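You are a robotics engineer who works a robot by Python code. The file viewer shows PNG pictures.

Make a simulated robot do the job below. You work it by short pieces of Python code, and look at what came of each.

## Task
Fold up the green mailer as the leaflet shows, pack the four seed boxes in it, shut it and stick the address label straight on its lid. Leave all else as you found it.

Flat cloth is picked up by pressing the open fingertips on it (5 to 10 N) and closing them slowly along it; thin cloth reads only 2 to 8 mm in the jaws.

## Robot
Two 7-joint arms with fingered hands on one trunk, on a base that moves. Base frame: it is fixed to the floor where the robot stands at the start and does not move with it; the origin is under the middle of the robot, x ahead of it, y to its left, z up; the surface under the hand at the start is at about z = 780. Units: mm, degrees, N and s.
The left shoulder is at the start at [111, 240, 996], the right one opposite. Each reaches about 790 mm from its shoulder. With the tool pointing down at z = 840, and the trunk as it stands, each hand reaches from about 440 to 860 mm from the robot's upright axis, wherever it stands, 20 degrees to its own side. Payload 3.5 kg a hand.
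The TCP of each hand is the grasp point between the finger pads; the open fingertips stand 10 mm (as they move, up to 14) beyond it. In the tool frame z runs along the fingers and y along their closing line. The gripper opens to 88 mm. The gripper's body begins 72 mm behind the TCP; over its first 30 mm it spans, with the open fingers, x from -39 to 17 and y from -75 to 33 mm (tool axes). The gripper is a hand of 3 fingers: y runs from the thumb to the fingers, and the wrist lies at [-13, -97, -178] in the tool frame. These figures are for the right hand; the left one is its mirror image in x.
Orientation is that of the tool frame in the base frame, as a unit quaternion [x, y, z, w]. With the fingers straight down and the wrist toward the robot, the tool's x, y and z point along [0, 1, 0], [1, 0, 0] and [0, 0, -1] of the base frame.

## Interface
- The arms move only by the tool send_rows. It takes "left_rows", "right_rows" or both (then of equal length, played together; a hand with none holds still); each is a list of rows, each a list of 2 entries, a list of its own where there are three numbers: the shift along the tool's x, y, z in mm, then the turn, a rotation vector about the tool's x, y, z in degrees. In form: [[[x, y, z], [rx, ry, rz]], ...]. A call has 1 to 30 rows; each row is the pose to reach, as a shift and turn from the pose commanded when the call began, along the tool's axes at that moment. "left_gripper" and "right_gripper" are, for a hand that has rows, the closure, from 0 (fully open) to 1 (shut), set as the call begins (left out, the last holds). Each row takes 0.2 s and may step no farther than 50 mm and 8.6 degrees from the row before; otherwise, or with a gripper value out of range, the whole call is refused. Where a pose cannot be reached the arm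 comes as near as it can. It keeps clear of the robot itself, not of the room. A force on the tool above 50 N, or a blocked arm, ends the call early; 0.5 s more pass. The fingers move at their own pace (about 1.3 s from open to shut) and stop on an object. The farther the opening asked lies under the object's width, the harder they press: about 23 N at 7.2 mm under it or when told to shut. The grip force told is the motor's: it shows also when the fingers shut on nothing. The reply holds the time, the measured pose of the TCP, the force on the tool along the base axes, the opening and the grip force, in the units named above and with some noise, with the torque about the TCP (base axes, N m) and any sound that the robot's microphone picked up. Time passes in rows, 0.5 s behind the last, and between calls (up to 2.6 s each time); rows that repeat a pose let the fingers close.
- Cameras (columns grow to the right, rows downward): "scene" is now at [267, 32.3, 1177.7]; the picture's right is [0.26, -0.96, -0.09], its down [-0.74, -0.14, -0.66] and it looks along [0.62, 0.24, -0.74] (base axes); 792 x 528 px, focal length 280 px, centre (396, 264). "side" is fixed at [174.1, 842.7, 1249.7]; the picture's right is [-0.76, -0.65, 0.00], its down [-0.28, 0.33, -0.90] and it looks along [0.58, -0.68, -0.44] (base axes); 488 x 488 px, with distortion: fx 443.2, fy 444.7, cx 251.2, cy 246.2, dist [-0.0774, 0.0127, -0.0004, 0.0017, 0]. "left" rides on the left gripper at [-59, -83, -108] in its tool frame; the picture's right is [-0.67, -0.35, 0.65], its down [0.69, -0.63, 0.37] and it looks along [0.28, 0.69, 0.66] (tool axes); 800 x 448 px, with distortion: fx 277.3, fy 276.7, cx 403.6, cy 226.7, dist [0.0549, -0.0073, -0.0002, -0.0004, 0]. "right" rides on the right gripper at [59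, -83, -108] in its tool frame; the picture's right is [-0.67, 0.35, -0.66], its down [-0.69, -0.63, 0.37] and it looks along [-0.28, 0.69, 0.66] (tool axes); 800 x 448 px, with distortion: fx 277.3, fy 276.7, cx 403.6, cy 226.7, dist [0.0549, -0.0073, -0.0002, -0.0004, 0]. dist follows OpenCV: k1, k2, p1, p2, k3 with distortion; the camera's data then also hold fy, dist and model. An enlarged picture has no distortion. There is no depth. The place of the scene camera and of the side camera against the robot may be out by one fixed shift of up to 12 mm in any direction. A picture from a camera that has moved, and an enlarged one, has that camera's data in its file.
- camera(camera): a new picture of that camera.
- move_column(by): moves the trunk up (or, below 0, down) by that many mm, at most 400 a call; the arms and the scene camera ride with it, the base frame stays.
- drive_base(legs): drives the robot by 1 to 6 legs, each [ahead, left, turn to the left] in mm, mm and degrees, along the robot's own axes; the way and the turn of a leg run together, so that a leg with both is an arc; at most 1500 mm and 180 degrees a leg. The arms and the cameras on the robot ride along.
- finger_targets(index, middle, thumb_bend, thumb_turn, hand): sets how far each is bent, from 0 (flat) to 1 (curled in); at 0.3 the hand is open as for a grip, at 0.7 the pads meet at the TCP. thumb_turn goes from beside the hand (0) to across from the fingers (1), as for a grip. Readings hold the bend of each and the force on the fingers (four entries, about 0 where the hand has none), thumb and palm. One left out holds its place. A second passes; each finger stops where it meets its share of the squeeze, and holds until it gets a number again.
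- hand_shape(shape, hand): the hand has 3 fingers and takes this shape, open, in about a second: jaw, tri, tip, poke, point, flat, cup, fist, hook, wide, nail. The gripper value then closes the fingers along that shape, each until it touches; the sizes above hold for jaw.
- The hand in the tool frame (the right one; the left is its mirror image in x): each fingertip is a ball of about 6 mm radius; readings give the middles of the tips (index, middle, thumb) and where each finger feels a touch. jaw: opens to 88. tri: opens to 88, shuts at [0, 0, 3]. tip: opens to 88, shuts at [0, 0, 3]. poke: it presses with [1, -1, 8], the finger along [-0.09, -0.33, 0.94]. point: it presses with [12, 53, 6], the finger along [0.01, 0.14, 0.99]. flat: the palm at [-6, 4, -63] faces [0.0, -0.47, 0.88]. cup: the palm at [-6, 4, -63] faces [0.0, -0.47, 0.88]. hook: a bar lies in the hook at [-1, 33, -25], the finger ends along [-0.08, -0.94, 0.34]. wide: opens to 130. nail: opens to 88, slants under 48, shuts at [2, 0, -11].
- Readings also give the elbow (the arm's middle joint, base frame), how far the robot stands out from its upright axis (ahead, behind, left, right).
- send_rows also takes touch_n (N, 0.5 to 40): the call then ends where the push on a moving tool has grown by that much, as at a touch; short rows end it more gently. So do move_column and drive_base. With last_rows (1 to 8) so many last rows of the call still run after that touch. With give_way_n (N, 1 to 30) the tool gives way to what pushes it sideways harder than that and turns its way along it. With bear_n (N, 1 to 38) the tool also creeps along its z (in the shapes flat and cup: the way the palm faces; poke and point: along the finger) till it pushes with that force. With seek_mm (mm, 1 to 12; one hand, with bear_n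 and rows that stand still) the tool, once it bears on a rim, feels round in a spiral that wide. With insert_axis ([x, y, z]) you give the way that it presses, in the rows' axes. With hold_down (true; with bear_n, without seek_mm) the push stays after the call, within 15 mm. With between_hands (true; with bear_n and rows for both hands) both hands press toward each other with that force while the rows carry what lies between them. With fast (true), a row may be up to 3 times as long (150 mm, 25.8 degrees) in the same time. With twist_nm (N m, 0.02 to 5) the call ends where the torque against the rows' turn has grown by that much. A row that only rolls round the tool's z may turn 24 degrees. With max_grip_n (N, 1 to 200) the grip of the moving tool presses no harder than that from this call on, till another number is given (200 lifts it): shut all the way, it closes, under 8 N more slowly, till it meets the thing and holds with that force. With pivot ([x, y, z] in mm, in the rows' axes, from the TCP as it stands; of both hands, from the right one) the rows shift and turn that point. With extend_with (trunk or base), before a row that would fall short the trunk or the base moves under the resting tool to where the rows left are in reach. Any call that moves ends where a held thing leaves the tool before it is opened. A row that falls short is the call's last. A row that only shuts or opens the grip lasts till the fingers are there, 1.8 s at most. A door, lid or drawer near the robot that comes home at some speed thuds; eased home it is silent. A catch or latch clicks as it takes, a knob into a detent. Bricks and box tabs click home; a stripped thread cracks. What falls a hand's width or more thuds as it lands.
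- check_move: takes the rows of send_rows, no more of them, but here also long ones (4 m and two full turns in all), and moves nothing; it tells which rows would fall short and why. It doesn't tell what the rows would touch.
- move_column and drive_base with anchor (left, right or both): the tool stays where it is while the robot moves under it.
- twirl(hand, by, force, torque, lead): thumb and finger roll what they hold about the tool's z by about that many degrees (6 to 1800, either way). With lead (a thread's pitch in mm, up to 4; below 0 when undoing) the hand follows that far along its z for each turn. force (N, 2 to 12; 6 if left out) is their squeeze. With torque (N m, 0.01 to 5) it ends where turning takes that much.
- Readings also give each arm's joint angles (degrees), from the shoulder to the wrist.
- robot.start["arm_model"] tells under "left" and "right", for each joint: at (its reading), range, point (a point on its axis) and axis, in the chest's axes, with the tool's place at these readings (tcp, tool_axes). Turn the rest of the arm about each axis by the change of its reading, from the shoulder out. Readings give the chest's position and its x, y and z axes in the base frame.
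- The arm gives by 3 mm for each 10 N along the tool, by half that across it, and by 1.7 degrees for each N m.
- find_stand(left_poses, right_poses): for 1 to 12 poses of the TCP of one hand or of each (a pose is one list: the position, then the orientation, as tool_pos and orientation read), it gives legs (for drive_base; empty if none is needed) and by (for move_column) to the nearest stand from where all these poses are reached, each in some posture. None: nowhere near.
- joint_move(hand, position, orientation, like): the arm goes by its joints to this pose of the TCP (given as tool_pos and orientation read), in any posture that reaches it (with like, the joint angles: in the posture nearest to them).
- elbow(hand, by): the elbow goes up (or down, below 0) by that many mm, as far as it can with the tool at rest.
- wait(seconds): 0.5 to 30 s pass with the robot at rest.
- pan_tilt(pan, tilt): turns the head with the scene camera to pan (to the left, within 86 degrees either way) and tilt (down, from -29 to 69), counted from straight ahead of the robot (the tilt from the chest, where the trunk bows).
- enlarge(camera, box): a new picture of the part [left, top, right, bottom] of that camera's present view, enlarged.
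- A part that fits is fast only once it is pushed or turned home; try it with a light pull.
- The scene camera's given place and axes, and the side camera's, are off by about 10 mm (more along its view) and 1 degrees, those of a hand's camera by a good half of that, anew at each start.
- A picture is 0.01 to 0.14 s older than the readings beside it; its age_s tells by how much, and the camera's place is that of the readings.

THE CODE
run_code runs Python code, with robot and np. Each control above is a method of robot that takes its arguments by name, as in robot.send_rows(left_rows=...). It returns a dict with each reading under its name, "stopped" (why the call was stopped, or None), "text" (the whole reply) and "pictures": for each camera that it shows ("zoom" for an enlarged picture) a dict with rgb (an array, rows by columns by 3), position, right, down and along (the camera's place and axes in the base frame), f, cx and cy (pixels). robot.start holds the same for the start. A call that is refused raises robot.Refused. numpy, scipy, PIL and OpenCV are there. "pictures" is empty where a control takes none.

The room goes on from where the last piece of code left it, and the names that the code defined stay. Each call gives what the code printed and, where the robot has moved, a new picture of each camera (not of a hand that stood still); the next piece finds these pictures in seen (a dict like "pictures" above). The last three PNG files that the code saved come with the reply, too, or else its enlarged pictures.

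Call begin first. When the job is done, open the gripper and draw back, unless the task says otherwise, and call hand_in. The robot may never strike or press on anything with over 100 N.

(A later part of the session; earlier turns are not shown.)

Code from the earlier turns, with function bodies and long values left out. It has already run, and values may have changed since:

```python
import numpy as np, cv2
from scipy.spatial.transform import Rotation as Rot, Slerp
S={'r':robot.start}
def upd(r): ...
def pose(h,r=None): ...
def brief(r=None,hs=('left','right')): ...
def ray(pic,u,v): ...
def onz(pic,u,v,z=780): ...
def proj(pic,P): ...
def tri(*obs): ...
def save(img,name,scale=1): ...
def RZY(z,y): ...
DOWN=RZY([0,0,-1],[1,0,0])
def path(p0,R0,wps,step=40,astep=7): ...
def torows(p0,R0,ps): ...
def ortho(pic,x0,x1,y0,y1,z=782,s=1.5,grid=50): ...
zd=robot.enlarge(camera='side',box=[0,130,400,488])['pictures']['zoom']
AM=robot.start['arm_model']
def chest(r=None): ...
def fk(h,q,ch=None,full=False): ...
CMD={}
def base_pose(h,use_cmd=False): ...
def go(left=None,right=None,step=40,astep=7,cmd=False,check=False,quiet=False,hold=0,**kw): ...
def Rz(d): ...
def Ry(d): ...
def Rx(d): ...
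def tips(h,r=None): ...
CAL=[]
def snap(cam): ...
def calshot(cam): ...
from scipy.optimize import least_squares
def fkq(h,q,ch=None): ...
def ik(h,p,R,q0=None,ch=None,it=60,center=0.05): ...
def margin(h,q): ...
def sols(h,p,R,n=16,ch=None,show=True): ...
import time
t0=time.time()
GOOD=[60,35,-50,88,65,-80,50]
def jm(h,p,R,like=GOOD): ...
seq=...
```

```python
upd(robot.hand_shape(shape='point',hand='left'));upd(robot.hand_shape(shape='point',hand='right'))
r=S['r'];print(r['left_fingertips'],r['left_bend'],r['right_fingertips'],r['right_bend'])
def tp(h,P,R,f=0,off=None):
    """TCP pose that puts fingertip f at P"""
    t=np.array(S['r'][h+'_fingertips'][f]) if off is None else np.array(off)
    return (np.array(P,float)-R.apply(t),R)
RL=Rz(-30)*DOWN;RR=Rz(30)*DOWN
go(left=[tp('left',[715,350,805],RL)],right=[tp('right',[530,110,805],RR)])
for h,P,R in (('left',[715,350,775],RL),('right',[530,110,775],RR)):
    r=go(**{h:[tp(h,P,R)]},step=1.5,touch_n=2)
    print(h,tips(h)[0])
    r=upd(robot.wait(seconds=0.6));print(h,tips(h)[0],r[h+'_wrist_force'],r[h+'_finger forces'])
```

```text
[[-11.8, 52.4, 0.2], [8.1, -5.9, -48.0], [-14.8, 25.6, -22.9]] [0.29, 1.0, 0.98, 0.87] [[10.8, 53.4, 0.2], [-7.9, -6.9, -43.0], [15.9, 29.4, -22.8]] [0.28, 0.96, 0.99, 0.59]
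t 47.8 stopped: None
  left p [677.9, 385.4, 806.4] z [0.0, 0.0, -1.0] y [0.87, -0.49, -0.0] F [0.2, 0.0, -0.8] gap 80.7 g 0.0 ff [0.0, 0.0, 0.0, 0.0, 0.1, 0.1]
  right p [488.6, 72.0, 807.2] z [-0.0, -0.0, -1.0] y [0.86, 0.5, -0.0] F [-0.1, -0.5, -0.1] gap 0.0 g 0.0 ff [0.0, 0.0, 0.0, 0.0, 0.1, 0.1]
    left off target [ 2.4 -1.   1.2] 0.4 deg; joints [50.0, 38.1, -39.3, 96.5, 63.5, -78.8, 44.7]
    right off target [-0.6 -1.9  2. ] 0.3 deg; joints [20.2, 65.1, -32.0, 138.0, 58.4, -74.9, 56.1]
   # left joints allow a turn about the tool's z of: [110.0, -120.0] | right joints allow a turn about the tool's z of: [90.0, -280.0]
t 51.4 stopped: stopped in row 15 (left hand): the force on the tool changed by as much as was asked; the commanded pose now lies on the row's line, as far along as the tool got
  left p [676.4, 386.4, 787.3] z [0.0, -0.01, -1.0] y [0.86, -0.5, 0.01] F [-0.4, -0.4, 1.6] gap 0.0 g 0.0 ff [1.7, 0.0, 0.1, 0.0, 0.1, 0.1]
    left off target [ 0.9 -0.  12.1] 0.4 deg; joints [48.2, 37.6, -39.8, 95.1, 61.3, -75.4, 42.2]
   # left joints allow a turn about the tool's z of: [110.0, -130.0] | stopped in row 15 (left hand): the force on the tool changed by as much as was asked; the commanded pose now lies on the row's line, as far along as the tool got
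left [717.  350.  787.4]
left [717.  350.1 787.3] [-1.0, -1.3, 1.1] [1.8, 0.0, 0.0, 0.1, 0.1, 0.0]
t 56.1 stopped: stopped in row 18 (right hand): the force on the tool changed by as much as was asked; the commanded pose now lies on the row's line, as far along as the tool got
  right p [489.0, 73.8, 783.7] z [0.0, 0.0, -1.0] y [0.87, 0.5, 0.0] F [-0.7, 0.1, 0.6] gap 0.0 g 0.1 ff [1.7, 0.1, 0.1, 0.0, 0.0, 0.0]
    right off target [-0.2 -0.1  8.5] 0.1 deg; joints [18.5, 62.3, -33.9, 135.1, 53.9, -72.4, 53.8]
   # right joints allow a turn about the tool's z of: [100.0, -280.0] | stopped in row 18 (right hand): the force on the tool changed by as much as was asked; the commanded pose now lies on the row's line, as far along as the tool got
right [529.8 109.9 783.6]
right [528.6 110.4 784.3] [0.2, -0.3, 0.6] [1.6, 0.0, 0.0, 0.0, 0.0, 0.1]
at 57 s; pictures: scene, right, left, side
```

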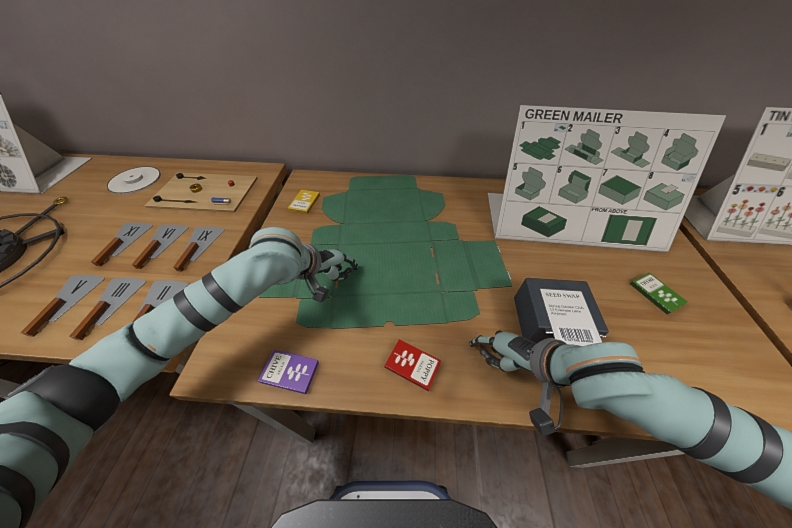

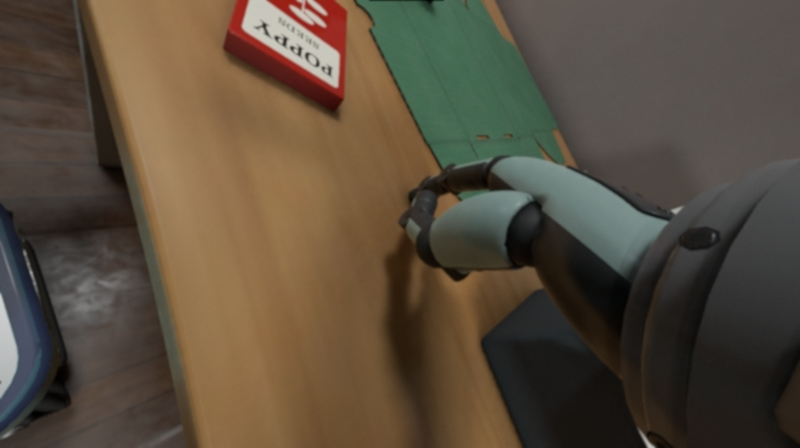

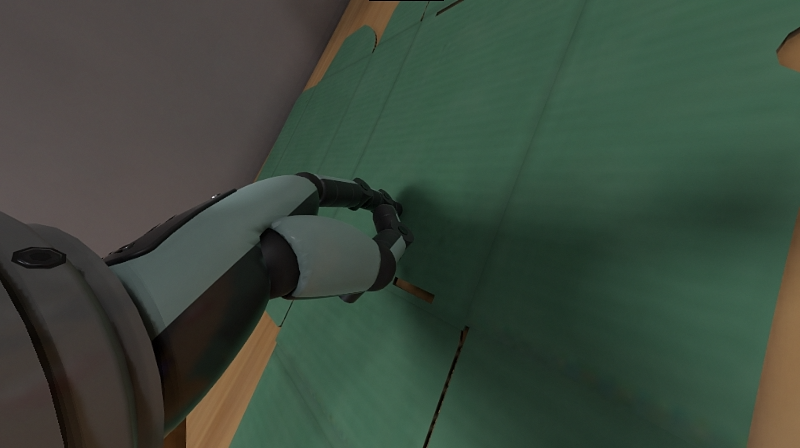

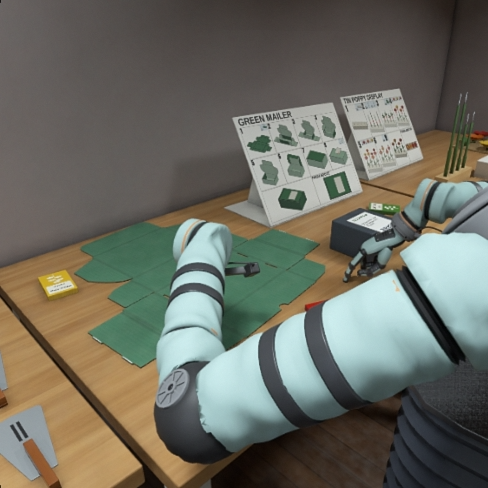

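```python
ZT=778.0;ZB=781.0
go(left=[(pose('left')[0]+[-40,130,150],None)],right=[(pose('right')[0]+[60,0,190],None)])
zs=robot.enlarge(camera='scene',box=[230,150,530,350])['pictures']['zoom']
CAL.append(('scene',zs)); CAL.append(('side',zd))
CAL.append(('left',robot.start['pictures']['left']))
X0,X1,Y0,Y1,SC=520,1130,-40,620,2.0
def green(im):
    im=im.astype(np.float32)+3;return np.clip((im[...,1]-im[...,0])/(im[...,1]+im[...,0]),-0.15,0.15)
ORT=[ortho(p,X0,X1,Y0,Y1,z=ZB-1,s=SC,grid=0) for c,p in CAL]
ref=ORT[15]
im=ortho(zs,X0,X1,Y0,Y1,z=ZB-1,s=SC,grid=50);save(im,'o1.png')
```

```text
t 59.1 stopped: None
  left p [637.3, 517.7, 937.7] z [0.0, -0.01, -1.0] y [0.86, -0.5, 0.01] F [0.5, -0.3, 0.0] gap 0.0 g 0.0 ff [0.0, 0.0, 0.1, 0.0, 0.0, 0.0]
  right p [548.6, 77.7, 973.5] z [-0.0, -0.0, -1.0] y [0.87, 0.5, -0.0] F [0.6, 0.5, 0.1] gap 80.5 g 0.0 ff [0.0, 0.0, 0.0, 0.0, 0.0, 0.0]
    right off target [-0.5  4.1  0. ] 0.2 deg; joints [51.3, 73.8, -26.9, 133.8, 96.4, -89.8, 63.5]
   # left joints allow a turn about the tool's z of: [100.0, -80.0] | right joints allow a turn about the tool's z of: [70.0, -100.0]
at 59 s; pictures: scene, right, left, side, o1.png
```

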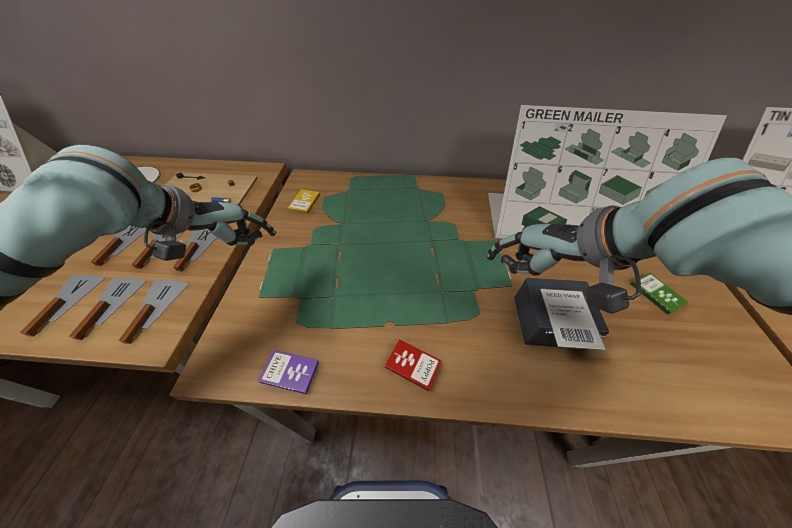

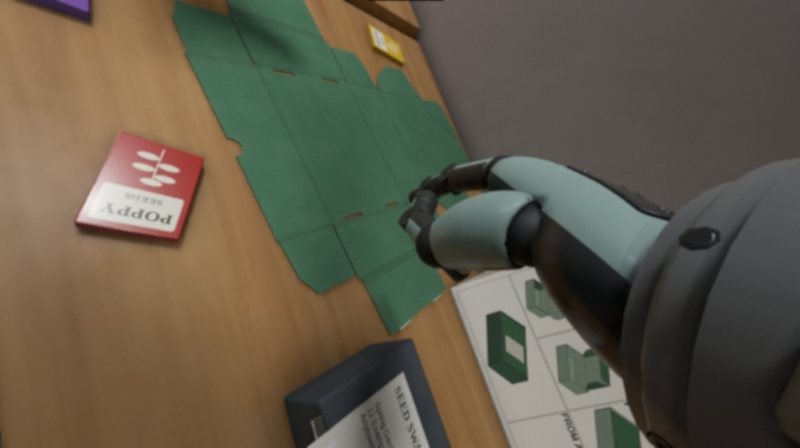

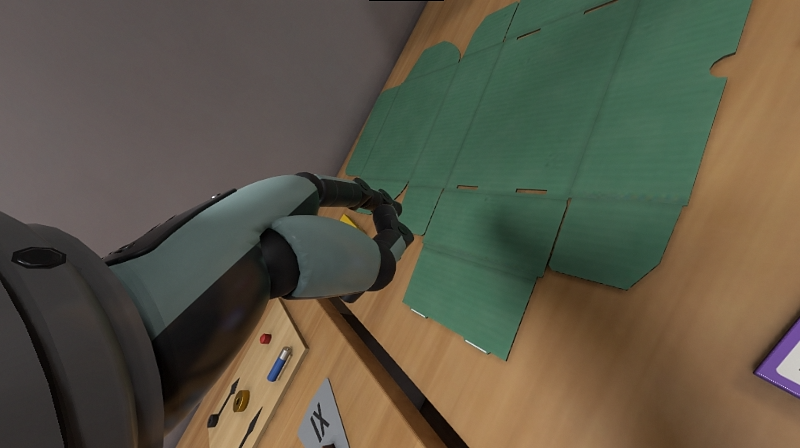

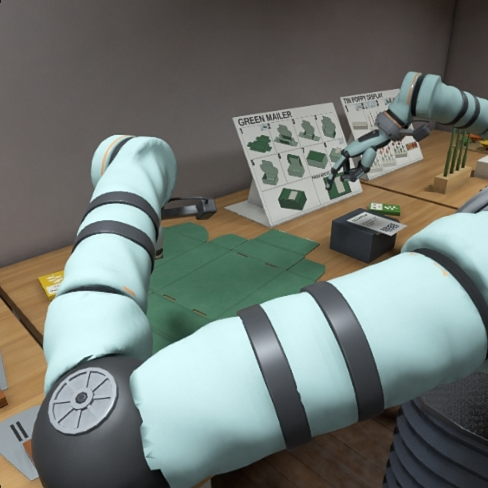

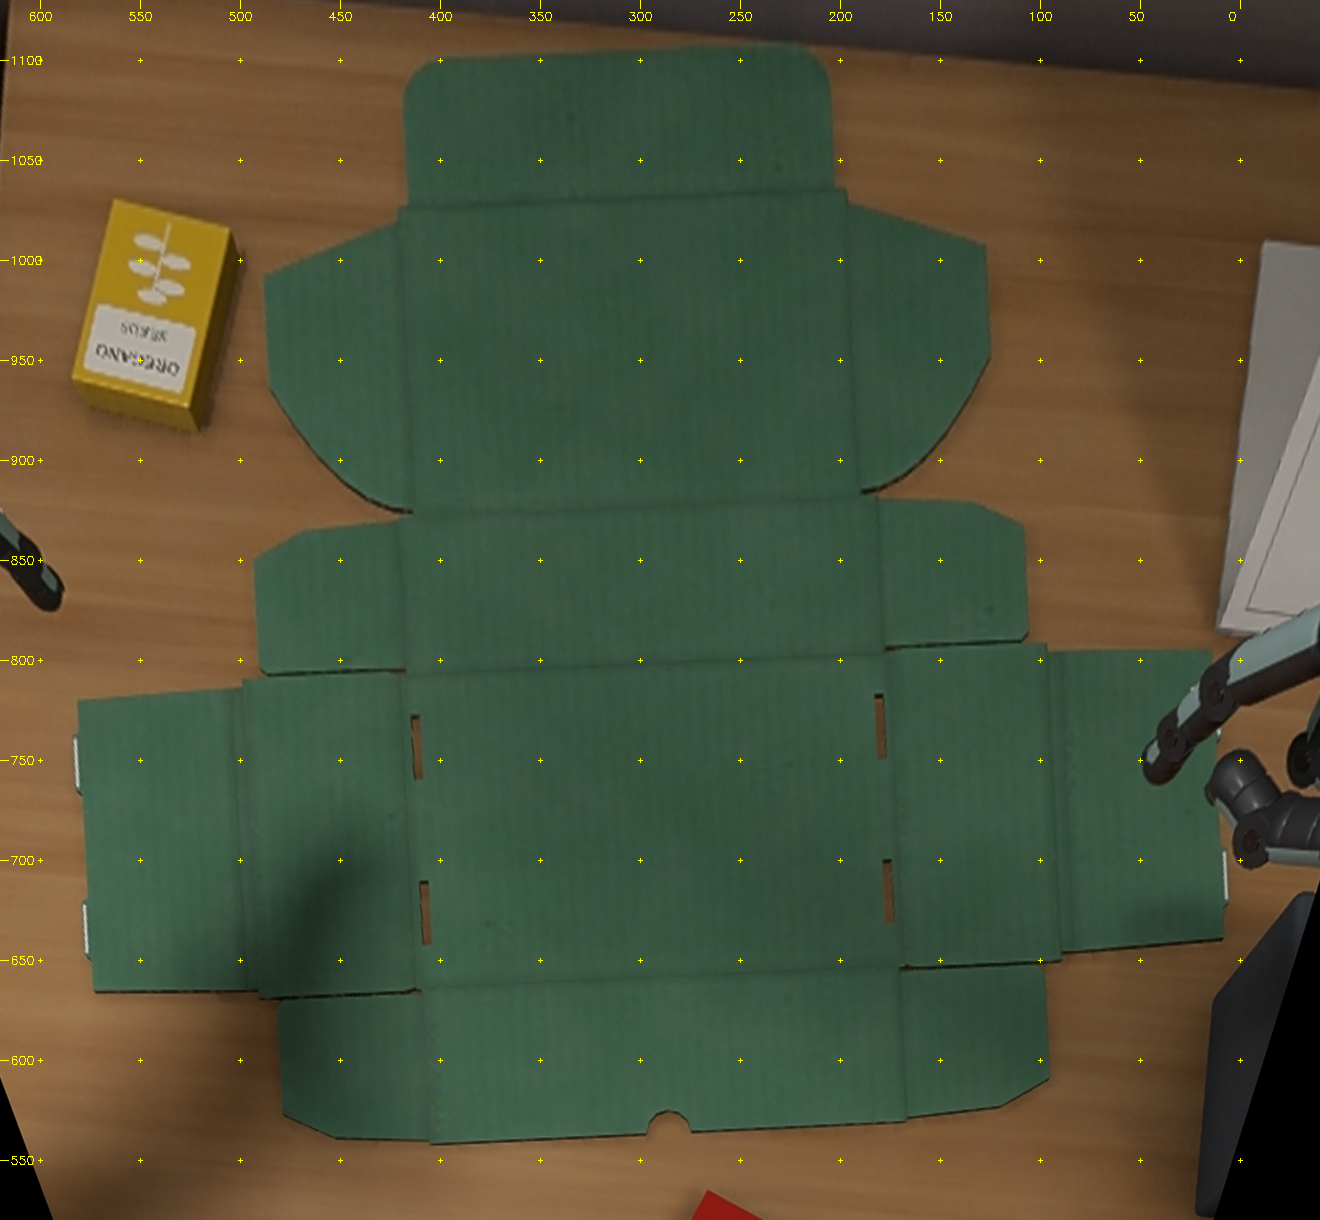

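```python
FE=[(417,747),(425,912),(880,727),(888,892),(668,1120),(95,990),(79,702),(268,998),(305,1125),(1025,1092),(1222,938),(1052,960),(255,678),(275,545),(1000,515),(1035,642),(385,510),(890,492),(266,280),(985,248),(402,210),(842,195),(415,75),(815,55)]
def green(im):
    im=im.astype(np.float32)+3;return np.clip((im[...,1]-im[...,0])/(im[...,1]+im[...,0]),0.0,0.1)
G=[green(o) for o in ORT];hw=32;sw=60
obs=[]
for i,(c,p) in enumerate(CAL):
    Gp=np.pad(G[i],100)
    loc=[]
    for j,(u,v) in enumerate(FE):
        T=G[15][v-hw:v+hw,u-hw:u+hw]
        W=Gp[100+v-hw-sw:100+v+hw+sw,100+u-hw-sw:100+u+hw+sw]
        m=cv2.matchTemplate(W,T,cv2.TM_CCOEFF_NORMED);k=np.unravel_index(m.argmax(),m.shape)
        if m.max()<(0.75 if j<4 else 0.9) or min(k)==0 or max(k)==2*sw: continue
        def sub(a,b,cc): return 0.5*(a-cc)/(a-2*b+cc) if a-2*b+cc<0 else 0
        dv=k[0]-sw+sub(m[k[0]-1,k[1]],m[k],m[k[0]+1,k[1]]);du=k[1]-sw+sub(m[k[0],k[1]-1],m[k],m[k[0],k[1]+1])
        P=np.array([X1-(v+dv)/SC,Y1-(u+du)/SC,ZB-1]);uv=proj(p,P)[0]
        H,Wd=p['rgb'].shape[:2]
        if 12<uv[0]<Wd-12 and 12<uv[1]<H-12: obs.append((i,j,uv));loc.append((du/SC,dv/SC))
    print(i,c,len(loc),np.median(loc,0) if loc else '')
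cams=['left','right','scene','side']
# base axes of the (non-enlarged) camera are needed for a correction in camera axes
def camaxes(pic): return np.stack([pic['right'],pic['down'],pic['along']],1)
print(np.round(camaxes(zs),3),np.round(camaxes(seen['scene']),3),zs['f'],zs['cx'],zs['cy'])
def corr(pic,x):
    A=camaxes(pic);q=dict(pic);q['position']=np.array(pic['position'])+A@x[:3]
    A2=A@Rot.from_rotvec(np.radians(x[3:])).as_matrix();q['right'],q['down'],q['along']=A2.T;return q
P0=np.array([[X1-v/SC,Y1-u/SC] for u,v in FE])
def res(x):
    C=x[:24].reshape(4,6);P=np.c_[x[24:].reshape(-1,2),np.full(len(FE),ZB)]
    pc=[corr(p,C[cams.index(c)]) for c,p in CAL];out=[]
    for i,j,uv in obs:
        out.append((proj(pc[i],P[j])[0]-uv)*280/pc[i]['f'])
    return np.r_[np.ravel(out),(C/np.array([[6]*3+[.6]*3]*2+[[12]*3+[1]*3]*2)).ravel()*0.5]
s=least_squares(res,np.r_[np.zeros(24),P0.ravel()],loss='soft_l1',f_scale=0.7)
CC=dict(zip(cams,s.x[:24].reshape(4,6)));FP=s.x[24:].reshape(-1,2)
for c in cams: print(c,np.round(CC[c],2).tolist())
e=np.linalg.norm(s.fun[:-24].reshape(-1,2),axis=1);print('median px',np.median(e),np.percentile(e,90))
print(FP)
```

```text
0 left 17 [17.6  4.2]
1 right 12 [ 11.3 -10.7]
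2 scene 23 [-0.   1.5]
3 left 17 [17.2  5.5]
4 right 16 [ 11.9 -14.2]
5 left 17 [12.5  3.3]
6 right 16 [ 8.1 -5.9]
7 left 22 [15.2  4.8]
8 right 22 [  9.7 -10. ]
9 left 15 [8.9 1. ]
10 right 16 [ 6.  -4.3]
11 left 20 [13.   6.6]
12 right 17 [ 12.5 -19.7]
13 left 11 [19.5  7.4]
14 right 11 [12.1 -9.7]
15 scene 24 [0. 0.]
16 side 22 [ 24.  -17.5]
17 left 21 [15.5  4.7]
[[-0.  -0.8  0.6]
 [-1.   0.  -0. ]
 [-0.  -0.6 -0.8]] [[-0.  -0.8  0.6]
 [-1.   0.  -0. ]
 [-0.  -0.6 -0.8]] 739.5 438.2 301.0
left [-1.11, -2.0, -0.97, -0.06, -0.25, -0.31]
right [-1.86, 4.19, -8.74, -0.51, -0.2, 0.3]
scene [1.44, -0.31, 15.19, 0.14, 0.92, 0.26]
side [1.08, -3.38, -9.03, -0.63, 0.39, -0.1]
median px 0.7138721701474604 11.65129526925767
[[ 758.   394.3]
 [ 677.8  390.9]
 [ 768.9  166.2]
 [ 688.4  162.4]
 [ 574.3  271.1]
 [ 640.2  552.4]
 [ 780.1  560.3]
 [ 635.3  469.2]
 [ 573.3  450.6]
 [ 564.8  115.5]
 [ 654.8   10.1]
 [ 634.5   67.4]
 [ 791.8  473. ]
 [ 856.3  462.2]
 [ 872.6  108.2]
 [ 810.5   89.9]
 [ 873.7  409.6]
 [ 883.4  161.5]
 [ 983.7  465.7]
 [1001.7  114.4]
 [1017.8  400.1]
 [1027.5  184.9]
 [1082.5  393. ]
 [1097.6  199.2]]
at 59 s; pictures: none, as the robot has not moved
```

```python
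obs_all=list(obs)
for thr,ls in ((None,'cauchy'),(2.5,'soft_l1'),(1.5,'soft_l1')):
    if thr:
        obs=obs_all;e=np.linalg.norm(res(s.x)[:-24].reshape(-1,2),axis=1);obs=[o for o,k in zip(obs_all,e) if k<thr]
    s=least_squares(res,s.x,loss=ls,f_scale=0.7)
    CC=dict(zip(cams,s.x[:24].reshape(4,6)));FP=s.x[24:].reshape(-1,2)
    e=np.linalg.norm(s.fun[:-24].reshape(-1,2),axis=1);print(len(obs),'median px',np.median(e),np.percentile(e,90))
for c in cams: print(c,np.round(CC[c],2).tolist())
for i in range(len(CAL)): print(i,CAL[i][0],sum(o[0]==i for o in obs),np.round(np.mean([k for o,k in zip(obs,e) if o[0]==i]),2),end=' | ')
def cp(cam,pic=None):
    return corr(pic if pic is not None else seen[cam],CC[cam])
def zoom(cam,box): return corr(robot.enlarge(camera=cam,box=[int(b) for b in box])['pictures']['zoom'],CC[cam])
print(FP[:5])
c0=FP[:4].mean(0);d=(FP[0]+FP[1]-FP[2]-FP[3]);print(c0,np.degrees(np.arctan2(-d[0],d[1])),np.linalg.norm(d)/2)
BOX={'c':np.r_[c0,ZT],'a':np.degrees(np.arctan2(-d[0],d[1]))}
def B(u,v,z=0): return BOX['c']+Rz(BOX['a']).apply([u,v,z])
def toB(P): return Rz(-BOX['a']).apply(np.array(P)-BOX['c'])
def orthoB(pic,u0,u1,v0,v1,z=3,s=2,grid=50):
    q=dict(pic);Ri=Rz(-BOX['a']);q['position']=toB(pic['position'])
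    for k in ('right','down','along'): q[k]=Ri.apply(pic[k])
    return ortho(q,u0,u1,v0,v1,z,s,grid)
save(orthoB(cp('scene',zs),-180,400,-300,300,grid=20),'o1.png')
```

```text
319 median px 0.5028247557003662 14.17795756357943
267 median px 0.40542911698572504 1.2083670512155826
253 median px 0.37620623598800246 0.9662042851598086
left [-1.26, -1.98, -1.5, -0.11, -0.25, -0.33]
right [-1.22, 3.32, -7.73, -0.55, -0.35, 0.3]
scene [9.26, -10.29, 10.54, -0.62, 0.47, -0.2]
side [-1.53, 1.38, -2.44, -0.31, 0.42, -0.41]
0 left 17 0.37 | 1 right 9 0.61 | 2 scene 18 0.28 | 3 left 15 0.29 | 4 right 7 1.27 | 5 left 12 0.75 | 6 right 12 0.79 | 7 left 19 0.34 | 8 right 20 0.35 | 9 left 7 0.59 | 10 right 8 0.99 | 11 left 17 0.65 | 12 right 14 0.63 | 13 left 8 0.49 | 14 right 10 0.39 | 15 scene 22 0.25 | 16 side 20 0.13 | 17 left 18 0.41 | [[757.8 394.4]
 [677.6 391.1]
 [768.9 166.3]
 [688.5 162.4]
 [575.8 271.9]]
[723.2 278.5] 2.7690162611060902 228.69573061731276
at 59 s; pictures: o1.png
```

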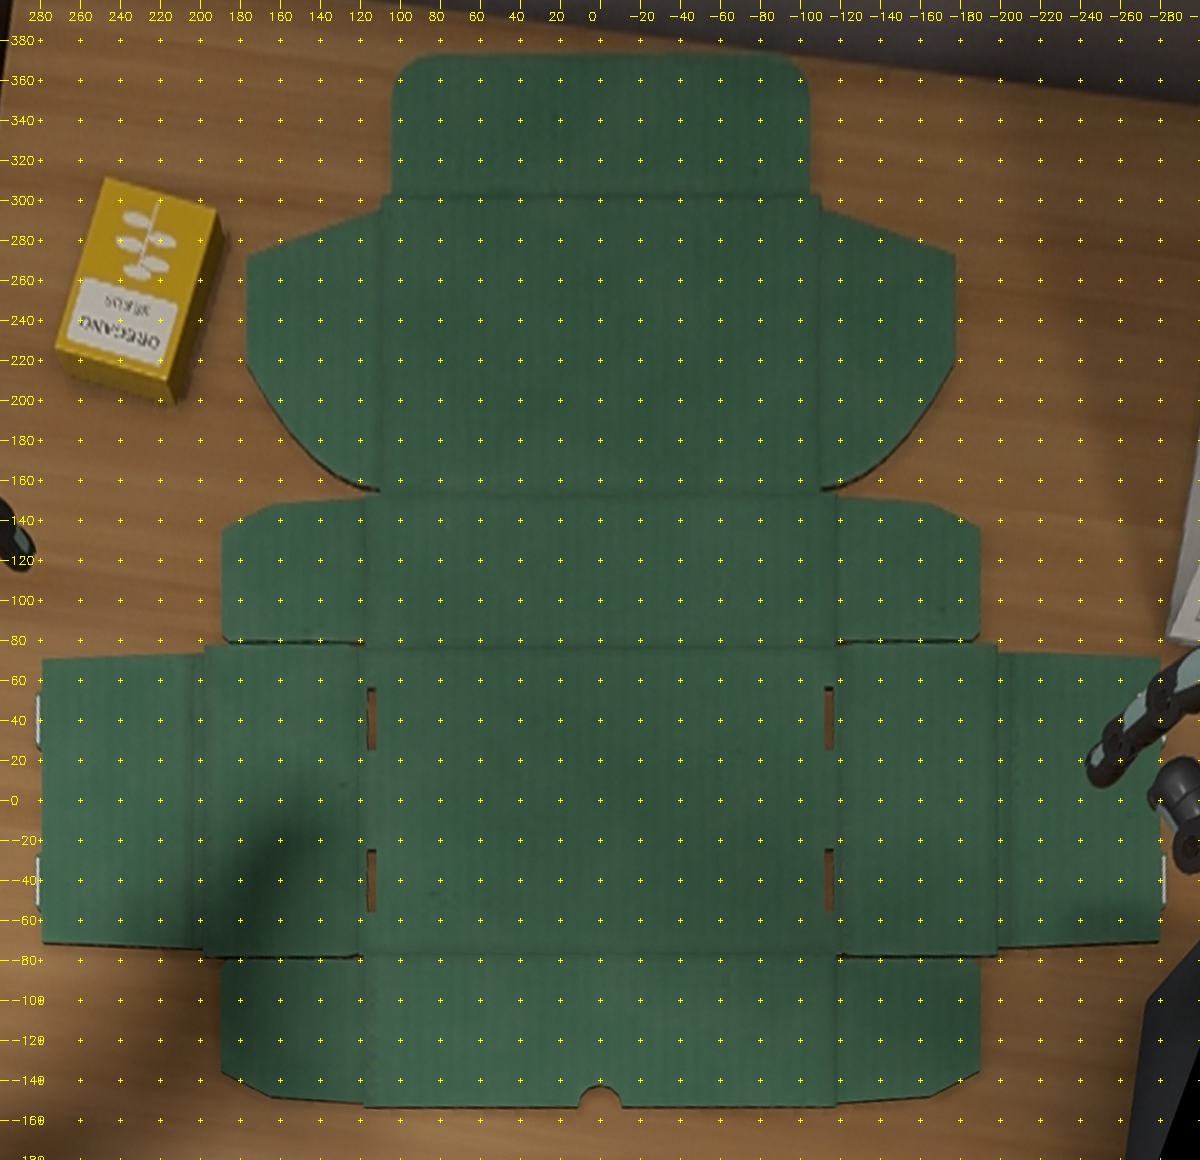

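```python
upd(robot.hand_shape(shape='nail',hand='right'))
go(right=[([620,170,930],DOWN)],left=[([640,420,850],Rz(-75)*Ry(-30)*DOWN)],right_gripper=0.5,check=True)
go(right=[([620,170,930],DOWN)],left=[([640,420,850],Rz(-75)*Ry(-30)*DOWN)],right_gripper=0.5)
def zoomat(cam,P,half,pic=None):
    pic=cp(cam,pic if pic is not None else snap(cam));uv=proj(pic,P)[0];H,W=pic['rgb'].shape[:2]
    hx=half*W/H
    u=np.clip(uv[0],hx,W-hx);v=np.clip(uv[1],half,H-half)
    return zoom(cam,[u-hx,v-half,u+hx,v+half])
print(S['r']['right_fingertips'],S['r']['right_bend'])
z=zoomat('left',[610,170,970],55)
def sideview(z,h,name=None):
    p,R=pose(h);q=dict(z);A=Rot.from_matrix(np.array([[0,0,-1],[0,-1,0],[-1,0,0.]]))*R.inv()
    q['position']=A.apply(z['position']-p)
    for k in ('right','down','along'): q[k]=A.apply(z[k])
    return ortho(q,-20,130,-110,110,0,3,20)
ims=[sideview(z,'right')]
r=upd(robot.finger_targets(index=0.0,hand='right'));print(r['right_fingertips'],r['right_bend'])
ims.append(sideview(zoomat('left',[610,170,970],55),'right'))
upd(robot.hand_shape(shape='point',hand='right'));upd(robot.wait(seconds=1));r=S['r'];print(r['right_fingertips'],r['right_bend'])
ims.append(sideview(zoomat('left',[610,170,970],55),'right'))
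upd(robot.hand_shape(shape='poke',hand='right'));upd(robot.wait(seconds=1));r=S['r'];print(r['right_fingertips'],r['right_bend'])
ims.append(sideview(zoomat('left',[610,170,970],55),'right'))
save(np.vstack([np.hstack(ims[:2]),np.hstack(ims[2:])]),'o1.png')
```

```text
every row is in reach
left fingertips at the last pose, as now bent (base frame): [[641.0, 372.0, 876.0], [640.0, 450.0, 889.0], [628.0, 404.0, 882.0]]
right fingertips at the last pose, as now bent (base frame): [[668.0, 167.0, 929.0], [616.0, 159.0, 972.0], [574.0, 168.0, 928.0]]
t 62.2 stopped: None
  left p [638.7, 418.2, 849.8] z [0.13, -0.49, -0.86] y [0.22, -0.83, 0.5] F [-0.1, 0.2, 0.1] gap 0.0 g 0.0 ff [0.0, 0.0, 0.0, 0.0, 0.1, 0.0]
  right p [619.6, 167.2, 929.7] z [0.0, -0.0, -1.0] y [1.0, 0.0, 0.0] F [0.3, -0.5, -0.9] gap 44.0 g 0.1 ff [0.0, 0.0, 0.0, 0.0, 0.0, 0.1]
    right off target [-0.4 -2.8 -0.3] 0.3 deg; joints [70.9, 48.6, -52.8, 119.0, 81.7, -115.3, 112.6]
   # left joints allow a turn about the tool's z of: [200.0, -150.0] | right joints allow a turn about the tool's z of: [40.0, -150.0]
[[2.1, 28.1, -10.6], [-8.1, -2.4, -39.0], [0.5, -29.2, -10.1]] [0.57, 0.93, 0.38, 1.0]
[[8.1, 58.3, -8.1], [-8.1, -2.4, -39.0], [0.5, -29.2, -10.1]] [0.26, 0.93, 0.38, 1.0]
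[[11.0, 51.6, 0.5], [-7.6, -6.0, -48.0], [14.8, 25.9, -24.4]] [0.29, 1.0, 0.98, 0.87]
[[2.4, 1.1, 2.3], [-7.0, -3.1, -39.2], [5.2, -2.4, -33.8]] [0.71, 0.93, 1.0, 1.0]
at 69 s; pictures: scene, right, left, side, o1.png
```

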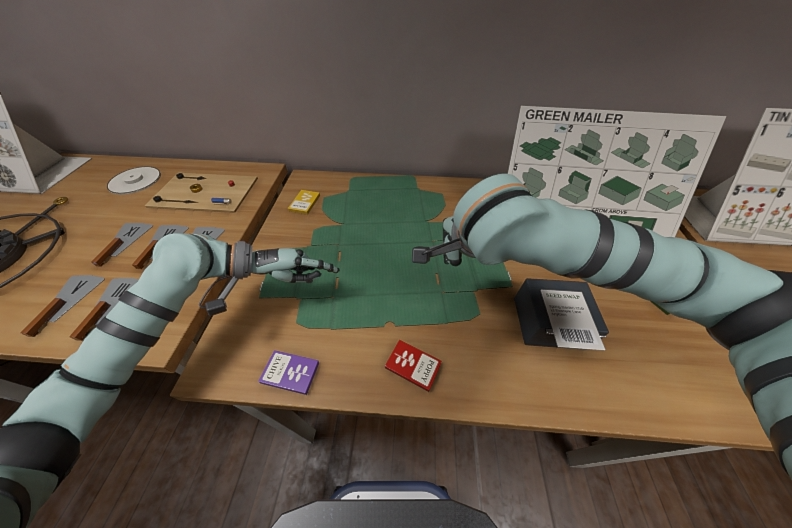

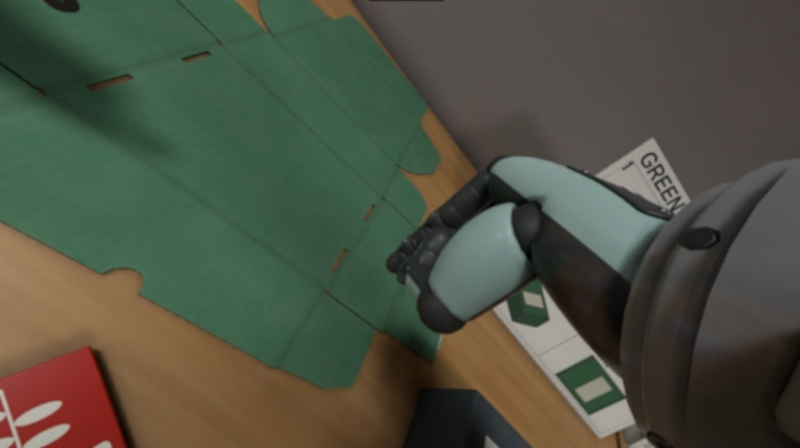

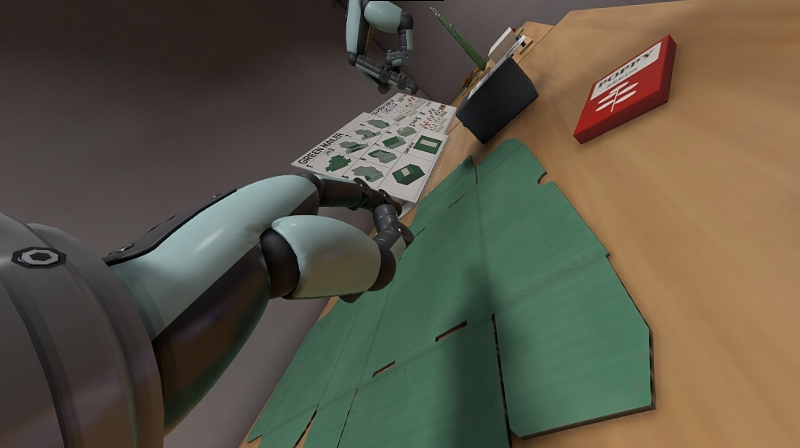

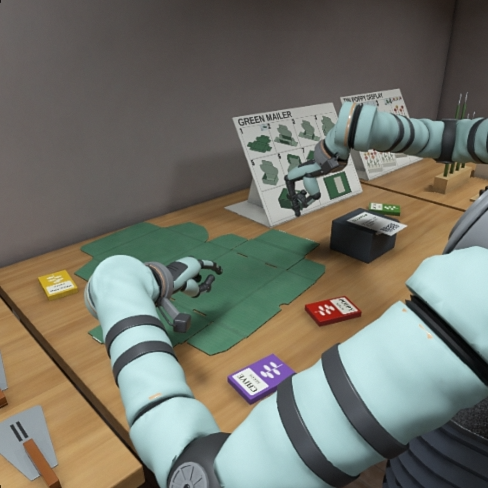

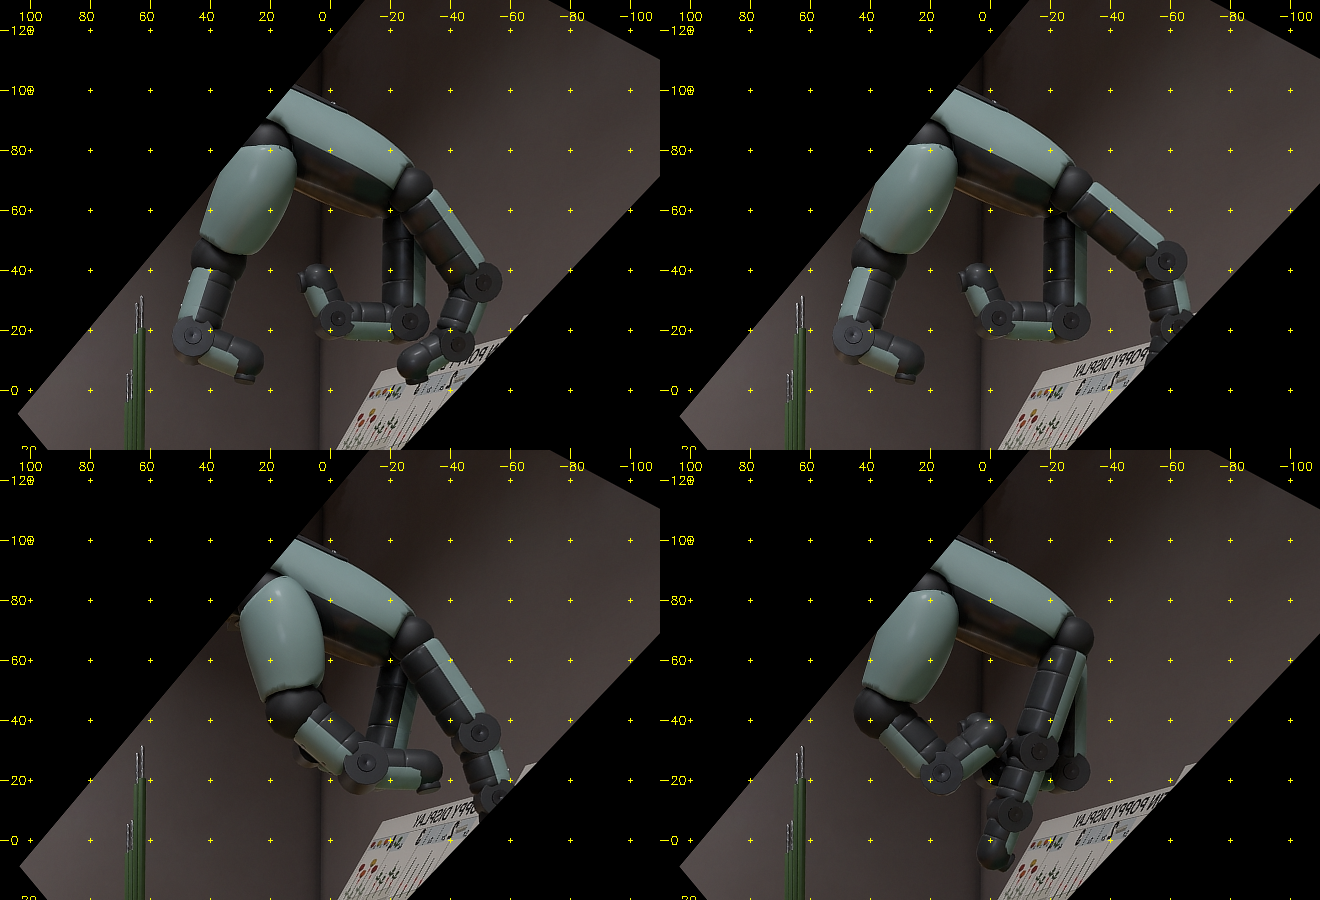

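```python
def RB(yaw,tilt=0,roll=0):
    """yaw in the box frame (left +), tilt: fingers forward +, roll about the heading"""
    return Rz(BOX['a']+yaw)*Rx(roll)*Ry(-tilt)*DOWN
upd(robot.hand_shape(shape='poke',hand='left'))
upd(robot.hand_shape(shape='nail',hand='right'))
go(right=[(None,None)],right_gripper=0.5,hold=3,quiet=True)
for i in range(2): r=upd(robot.finger_targets(index=1.0,hand='right'));print(r['right_fingertips'],r['right_bend'])
print(r['left_fingertips'])
RL=RB(-75,5);RR=RB(0)
L=[tp('left',B(15,25,60),RL),tp('left',B(15,25,16),RL)]
Rr=[tp('right',B(-170,-65,70),RR,2),tp('right',B(-170,-65,25),RR,2)]
go(left=L,right=Rr,check=True)
go(left=L,right=Rr)
print(toB(tips('left')),toB(tips('right')))
```

```text
# right joints allow a turn about the tool's z of: [40.0, -150.0]
[[5.3, -2.4, -25.1], [-7.0, -3.1, -39.0], [1.1, -28.0, -11.2]] [0.83, 0.93, 0.38, 1.0]
[[3.2, -6.5, -47.3], [-7.0, -3.1, -39.0], [1.1, -28.0, -11.2]] [0.98, 0.93, 0.38, 1.0]
[[-2.5, -3.0, 0.6], [6.9, -3.5, -40.2], [-5.4, -3.0, -33.9]]
every row is in reach
left fingertips at the last pose, as now bent (base frame): [[738.0, 304.0, 794.0], [746.0, 310.0, 835.0], [735.0, 306.0, 829.0]]
right fingertips at the last pose, as now bent (base frame): [[577.0, 209.0, 840.0], [582.0, 198.0, 832.0], [556.0, 205.0, 804.0]]
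t 77.4 stopped: None
  left p [741.5, 301.8, 795.3] z [0.03, -0.07, -1.0] y [0.3, -0.95, 0.08] F [0.3, -0.2, -1.2] gap 0.0 g 0.1 ff [0.0, 0.0, 0.0, 0.1, 0.1, 0.0]
  right p [583.3, 204.2, 793.8] z [-0.0, 0.0, -1.0] y [1.0, 0.05, -0.0] F [0.5, 0.2, -0.5] gap 29.6 g 0.1 ff [0.0, 0.0, 0.0, 0.0, 0.0, 0.0]
    right off target [-1.3 -1.4  2. ] 0.1 deg; joints [57.8, 39.1, -64.1, 115.2, 55.7, -104.1, 110.9]
   # left joints allow a turn about the tool's z of: [20.0, -140.0] | right joints allow a turn about the tool's z of: [40.0, -310.0]
[[16.2 24.6 16.5]
 [24.2 30.5 57.1]
 [12.6 26.4 50.8]] [[-147.4  -62.7   65.2]
 [-146.4  -74.5   54.8]
 [-171.3  -66.4   27. ]]
at 77 s; pictures: scene, right, left, side
```

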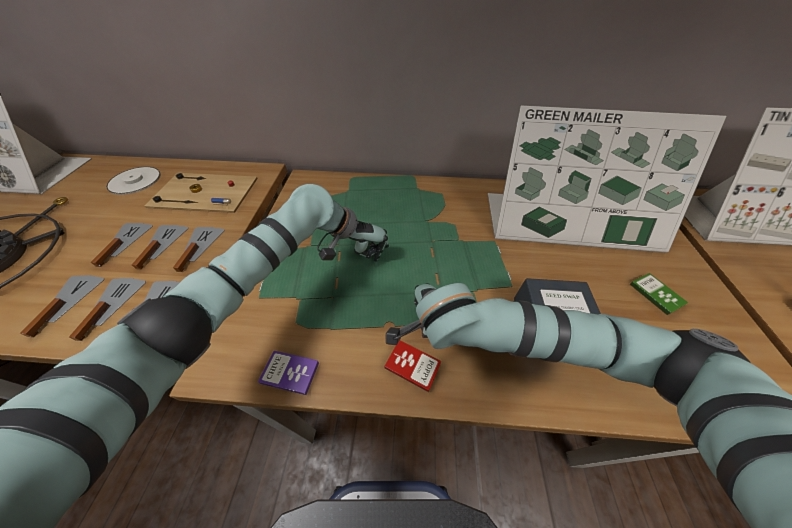

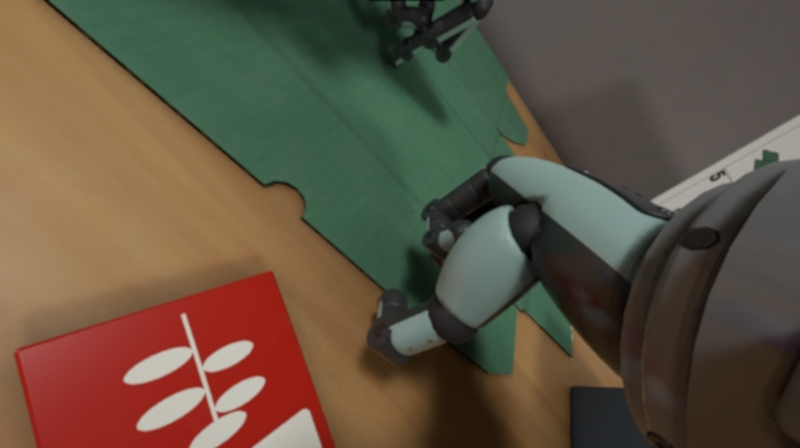

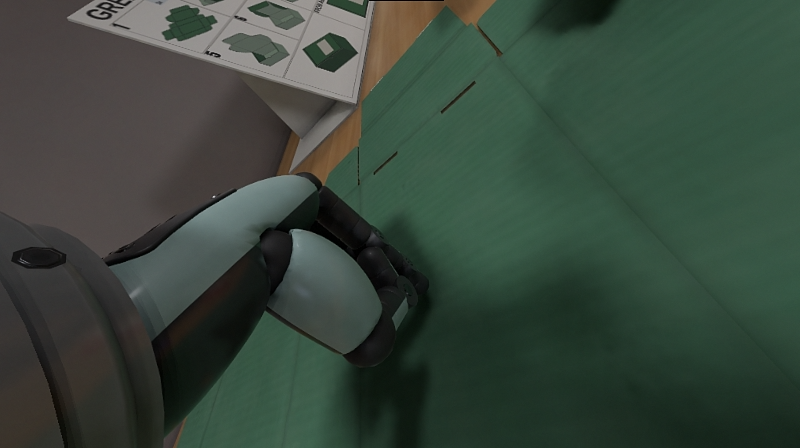

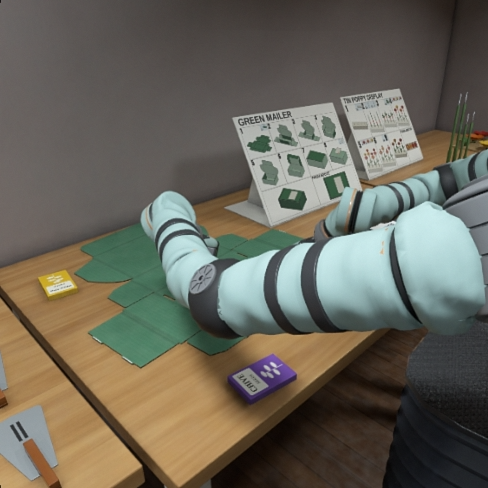

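```python
_go=go
def go(*a,**k):
    import io,contextlib
    buf=io.StringIO()
    with contextlib.redirect_stdout(buf): r=_go(*a,**k)
    for l in buf.getvalue().split('\n'):
        if l.startswith('   #'):
            parts=[x for x in l[4:].split(' | ') if 'joints allow' not in x and 'stopped in row' not in x]
            if parts: print('   #',' | '.join(parts))
        elif l and 'fingertips at the last' not in l: print(l)
    return r
def touch(h,d=(0,0,-20),n=1.5,step=1.5):
    return go(**{h:[(pose(h)[0]+np.array(d,float),None)]},step=step,touch_n=n)
def holddown(h,n=12,rows=8):
    r=upd(robot.send_rows(**{h+'_rows':[[[0,0,0],[0,0,0]]]*rows},bear_n=n,hold_down=True));brief(r,(h,));CMD.pop(h,None)
touch('left');holddown('left')
print(toB(tips('left')[0]),S['r']['left_fingertips'])
touch('right',(0,0,-25),n=1.5)
print(toB(tips('right')[2]),S['r']['right_fingertips'])
print(S['r']['text'])
z=zoomat('right',tips('right')[2],60)
```

```text
t 78.9 stopped: stopped in row 5 (left hand): the force on the tool changed by as much as was asked; the commanded pose now lies on the row's line, as far along as the tool got
  left p [740.4, 303.7, 791.2] z [0.03, -0.08, -1.0] y [0.3, -0.95, 0.08] F [0.4, 0.4, 0.8] gap 0.0 g 0.1 ff [1.2, 0.0, 0.0, 0.0, 0.0, 0.1]
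    left off target [-1.1  1.9 15.9] 0.2 deg; joints [66.3, 20.2, -36.5, 50.6, 97.0, -71.7, -30.2]
t 80.8 stopped: None
  left p [741.5, 303.8, 791.3] z [0.03, -0.08, -1.0] y [0.3, -0.95, 0.08] F [-4.0, 0.3, 12.7] gap 0.0 g 0.1 ff [12.1, 0.0, 0.0, 0.0, 0.1, 0.0]
[18.1 24.8 10.5] [[-1.3, -1.0, 2.7], [6.9, -3.5, -40.2], [-5.4, -3.0, -33.9]]
t 84.3 stopped: stopped in row 15 (right hand): the force on the tool changed by as much as was asked; the commanded pose now lies on the row's line, as far along as the tool got
  right p [585.3, 206.2, 775.6] z [0.0, 0.0, -1.0] y [1.0, 0.05, 0.0] F [0.3, 0.5, -0.4] gap 29.5 g 0.4 ff [0.0, 0.0, 0.0, 0.1, 0.5, 0.0]
    right off target [1.8 1.1 6.4] 0.0 deg; joints [56.4, 38.3, -65.3, 112.8, 52.1, -100.9, 109.3]
[-169.2  -64.5    8.8] [[4.9, -4.1, -49.4], [-7.0, -3.1, -39.0], [1.1, -28.0, -11.2]]
time_s: 84.3
left_tool_pos: [741.4, 304.1, 791.6]
left_orientation: [0.987, 0.153, 0.01, 0.041]
left_wrist_force: [-2.0, 2.5, 12.3]
left_still pressing with: 12
left_wrist_torque: [-0.03, 0.05, -0.01]
left_finger_gap: 0.0
left_grip_force: 0.0
left_shape: poke
left_bend: [0.71, 0.93, 1.0, 1.0]
left_finger forces: [12.1, 0.0, 0.1, 0.0, 0.1, 0.0]
left_fingertips: [[-1.9, 1.5, 2.3], [6.9, -3.5, -40.2], [-5.4, -3.0, -33.9]]
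left_touch: [[-3.9, 2.6, 8.9], -, -]
left_joint angles: [66.4, 20.0, -36.2, 49.8, 97.2, -71.6, -31.1]
left_elbow: [457.0, 536.5, 979.1]
right_tool_pos: [585.3, 206.2, 775.6]
right_orientation: [0.69, 0.724, 0.0, 0.0]
right_wrist_force: [0.3, 0.5, -0.4]
right_wrist_torque: [-0.03, 0.0, 0.01]
right_finger_gap: 29.5
right_grip_force: 0.4
right_shape: fingers
right_bend: [1.0, 0.93, 0.38, 1.0]
right_finger forces: [0.0, 0.0, 0.0, 0.1, 0.5, 0.0]
right_fingertips: [[4.9, -4.1, -49.4], [-7.0, -3.1, -39.0], [1.1, -28.0, -11.2]]
right_touch: [-, -, [-2.2, -23.9, -4.9]]
right_joint angles: [56.4, 38.3, -65.3, 112.8, 52.1, -100.9, 109.3]
right_elbow: [410.8, -88.8, 962.0]
right joints allow a turn about the tool's z of: [50.0, -300.0]
trunk travel left (down, up): [-199.0, 255.0]
robot x, y, heading: [111.9, 278.1, -0.6]
stands out: [665.0, 245.0, 342.0, 424.0]
chest position: [134.0, 276.1, 1121.5]
chest axes: [[0.9848, -0.0073, -0.1735], [0.0074, 1.0, -0.0002], [0.1735, -0.0011, 0.9848]]
head pan, tilt: [0.1, 40.0]
stopped in row 15 (right hand): the force on the tool changed by as much as was asked; the commanded pose now lies on the row's line, as far along as the tool got
at 84 s; pictures: scene, right, left, side, 118_zoom.png
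```

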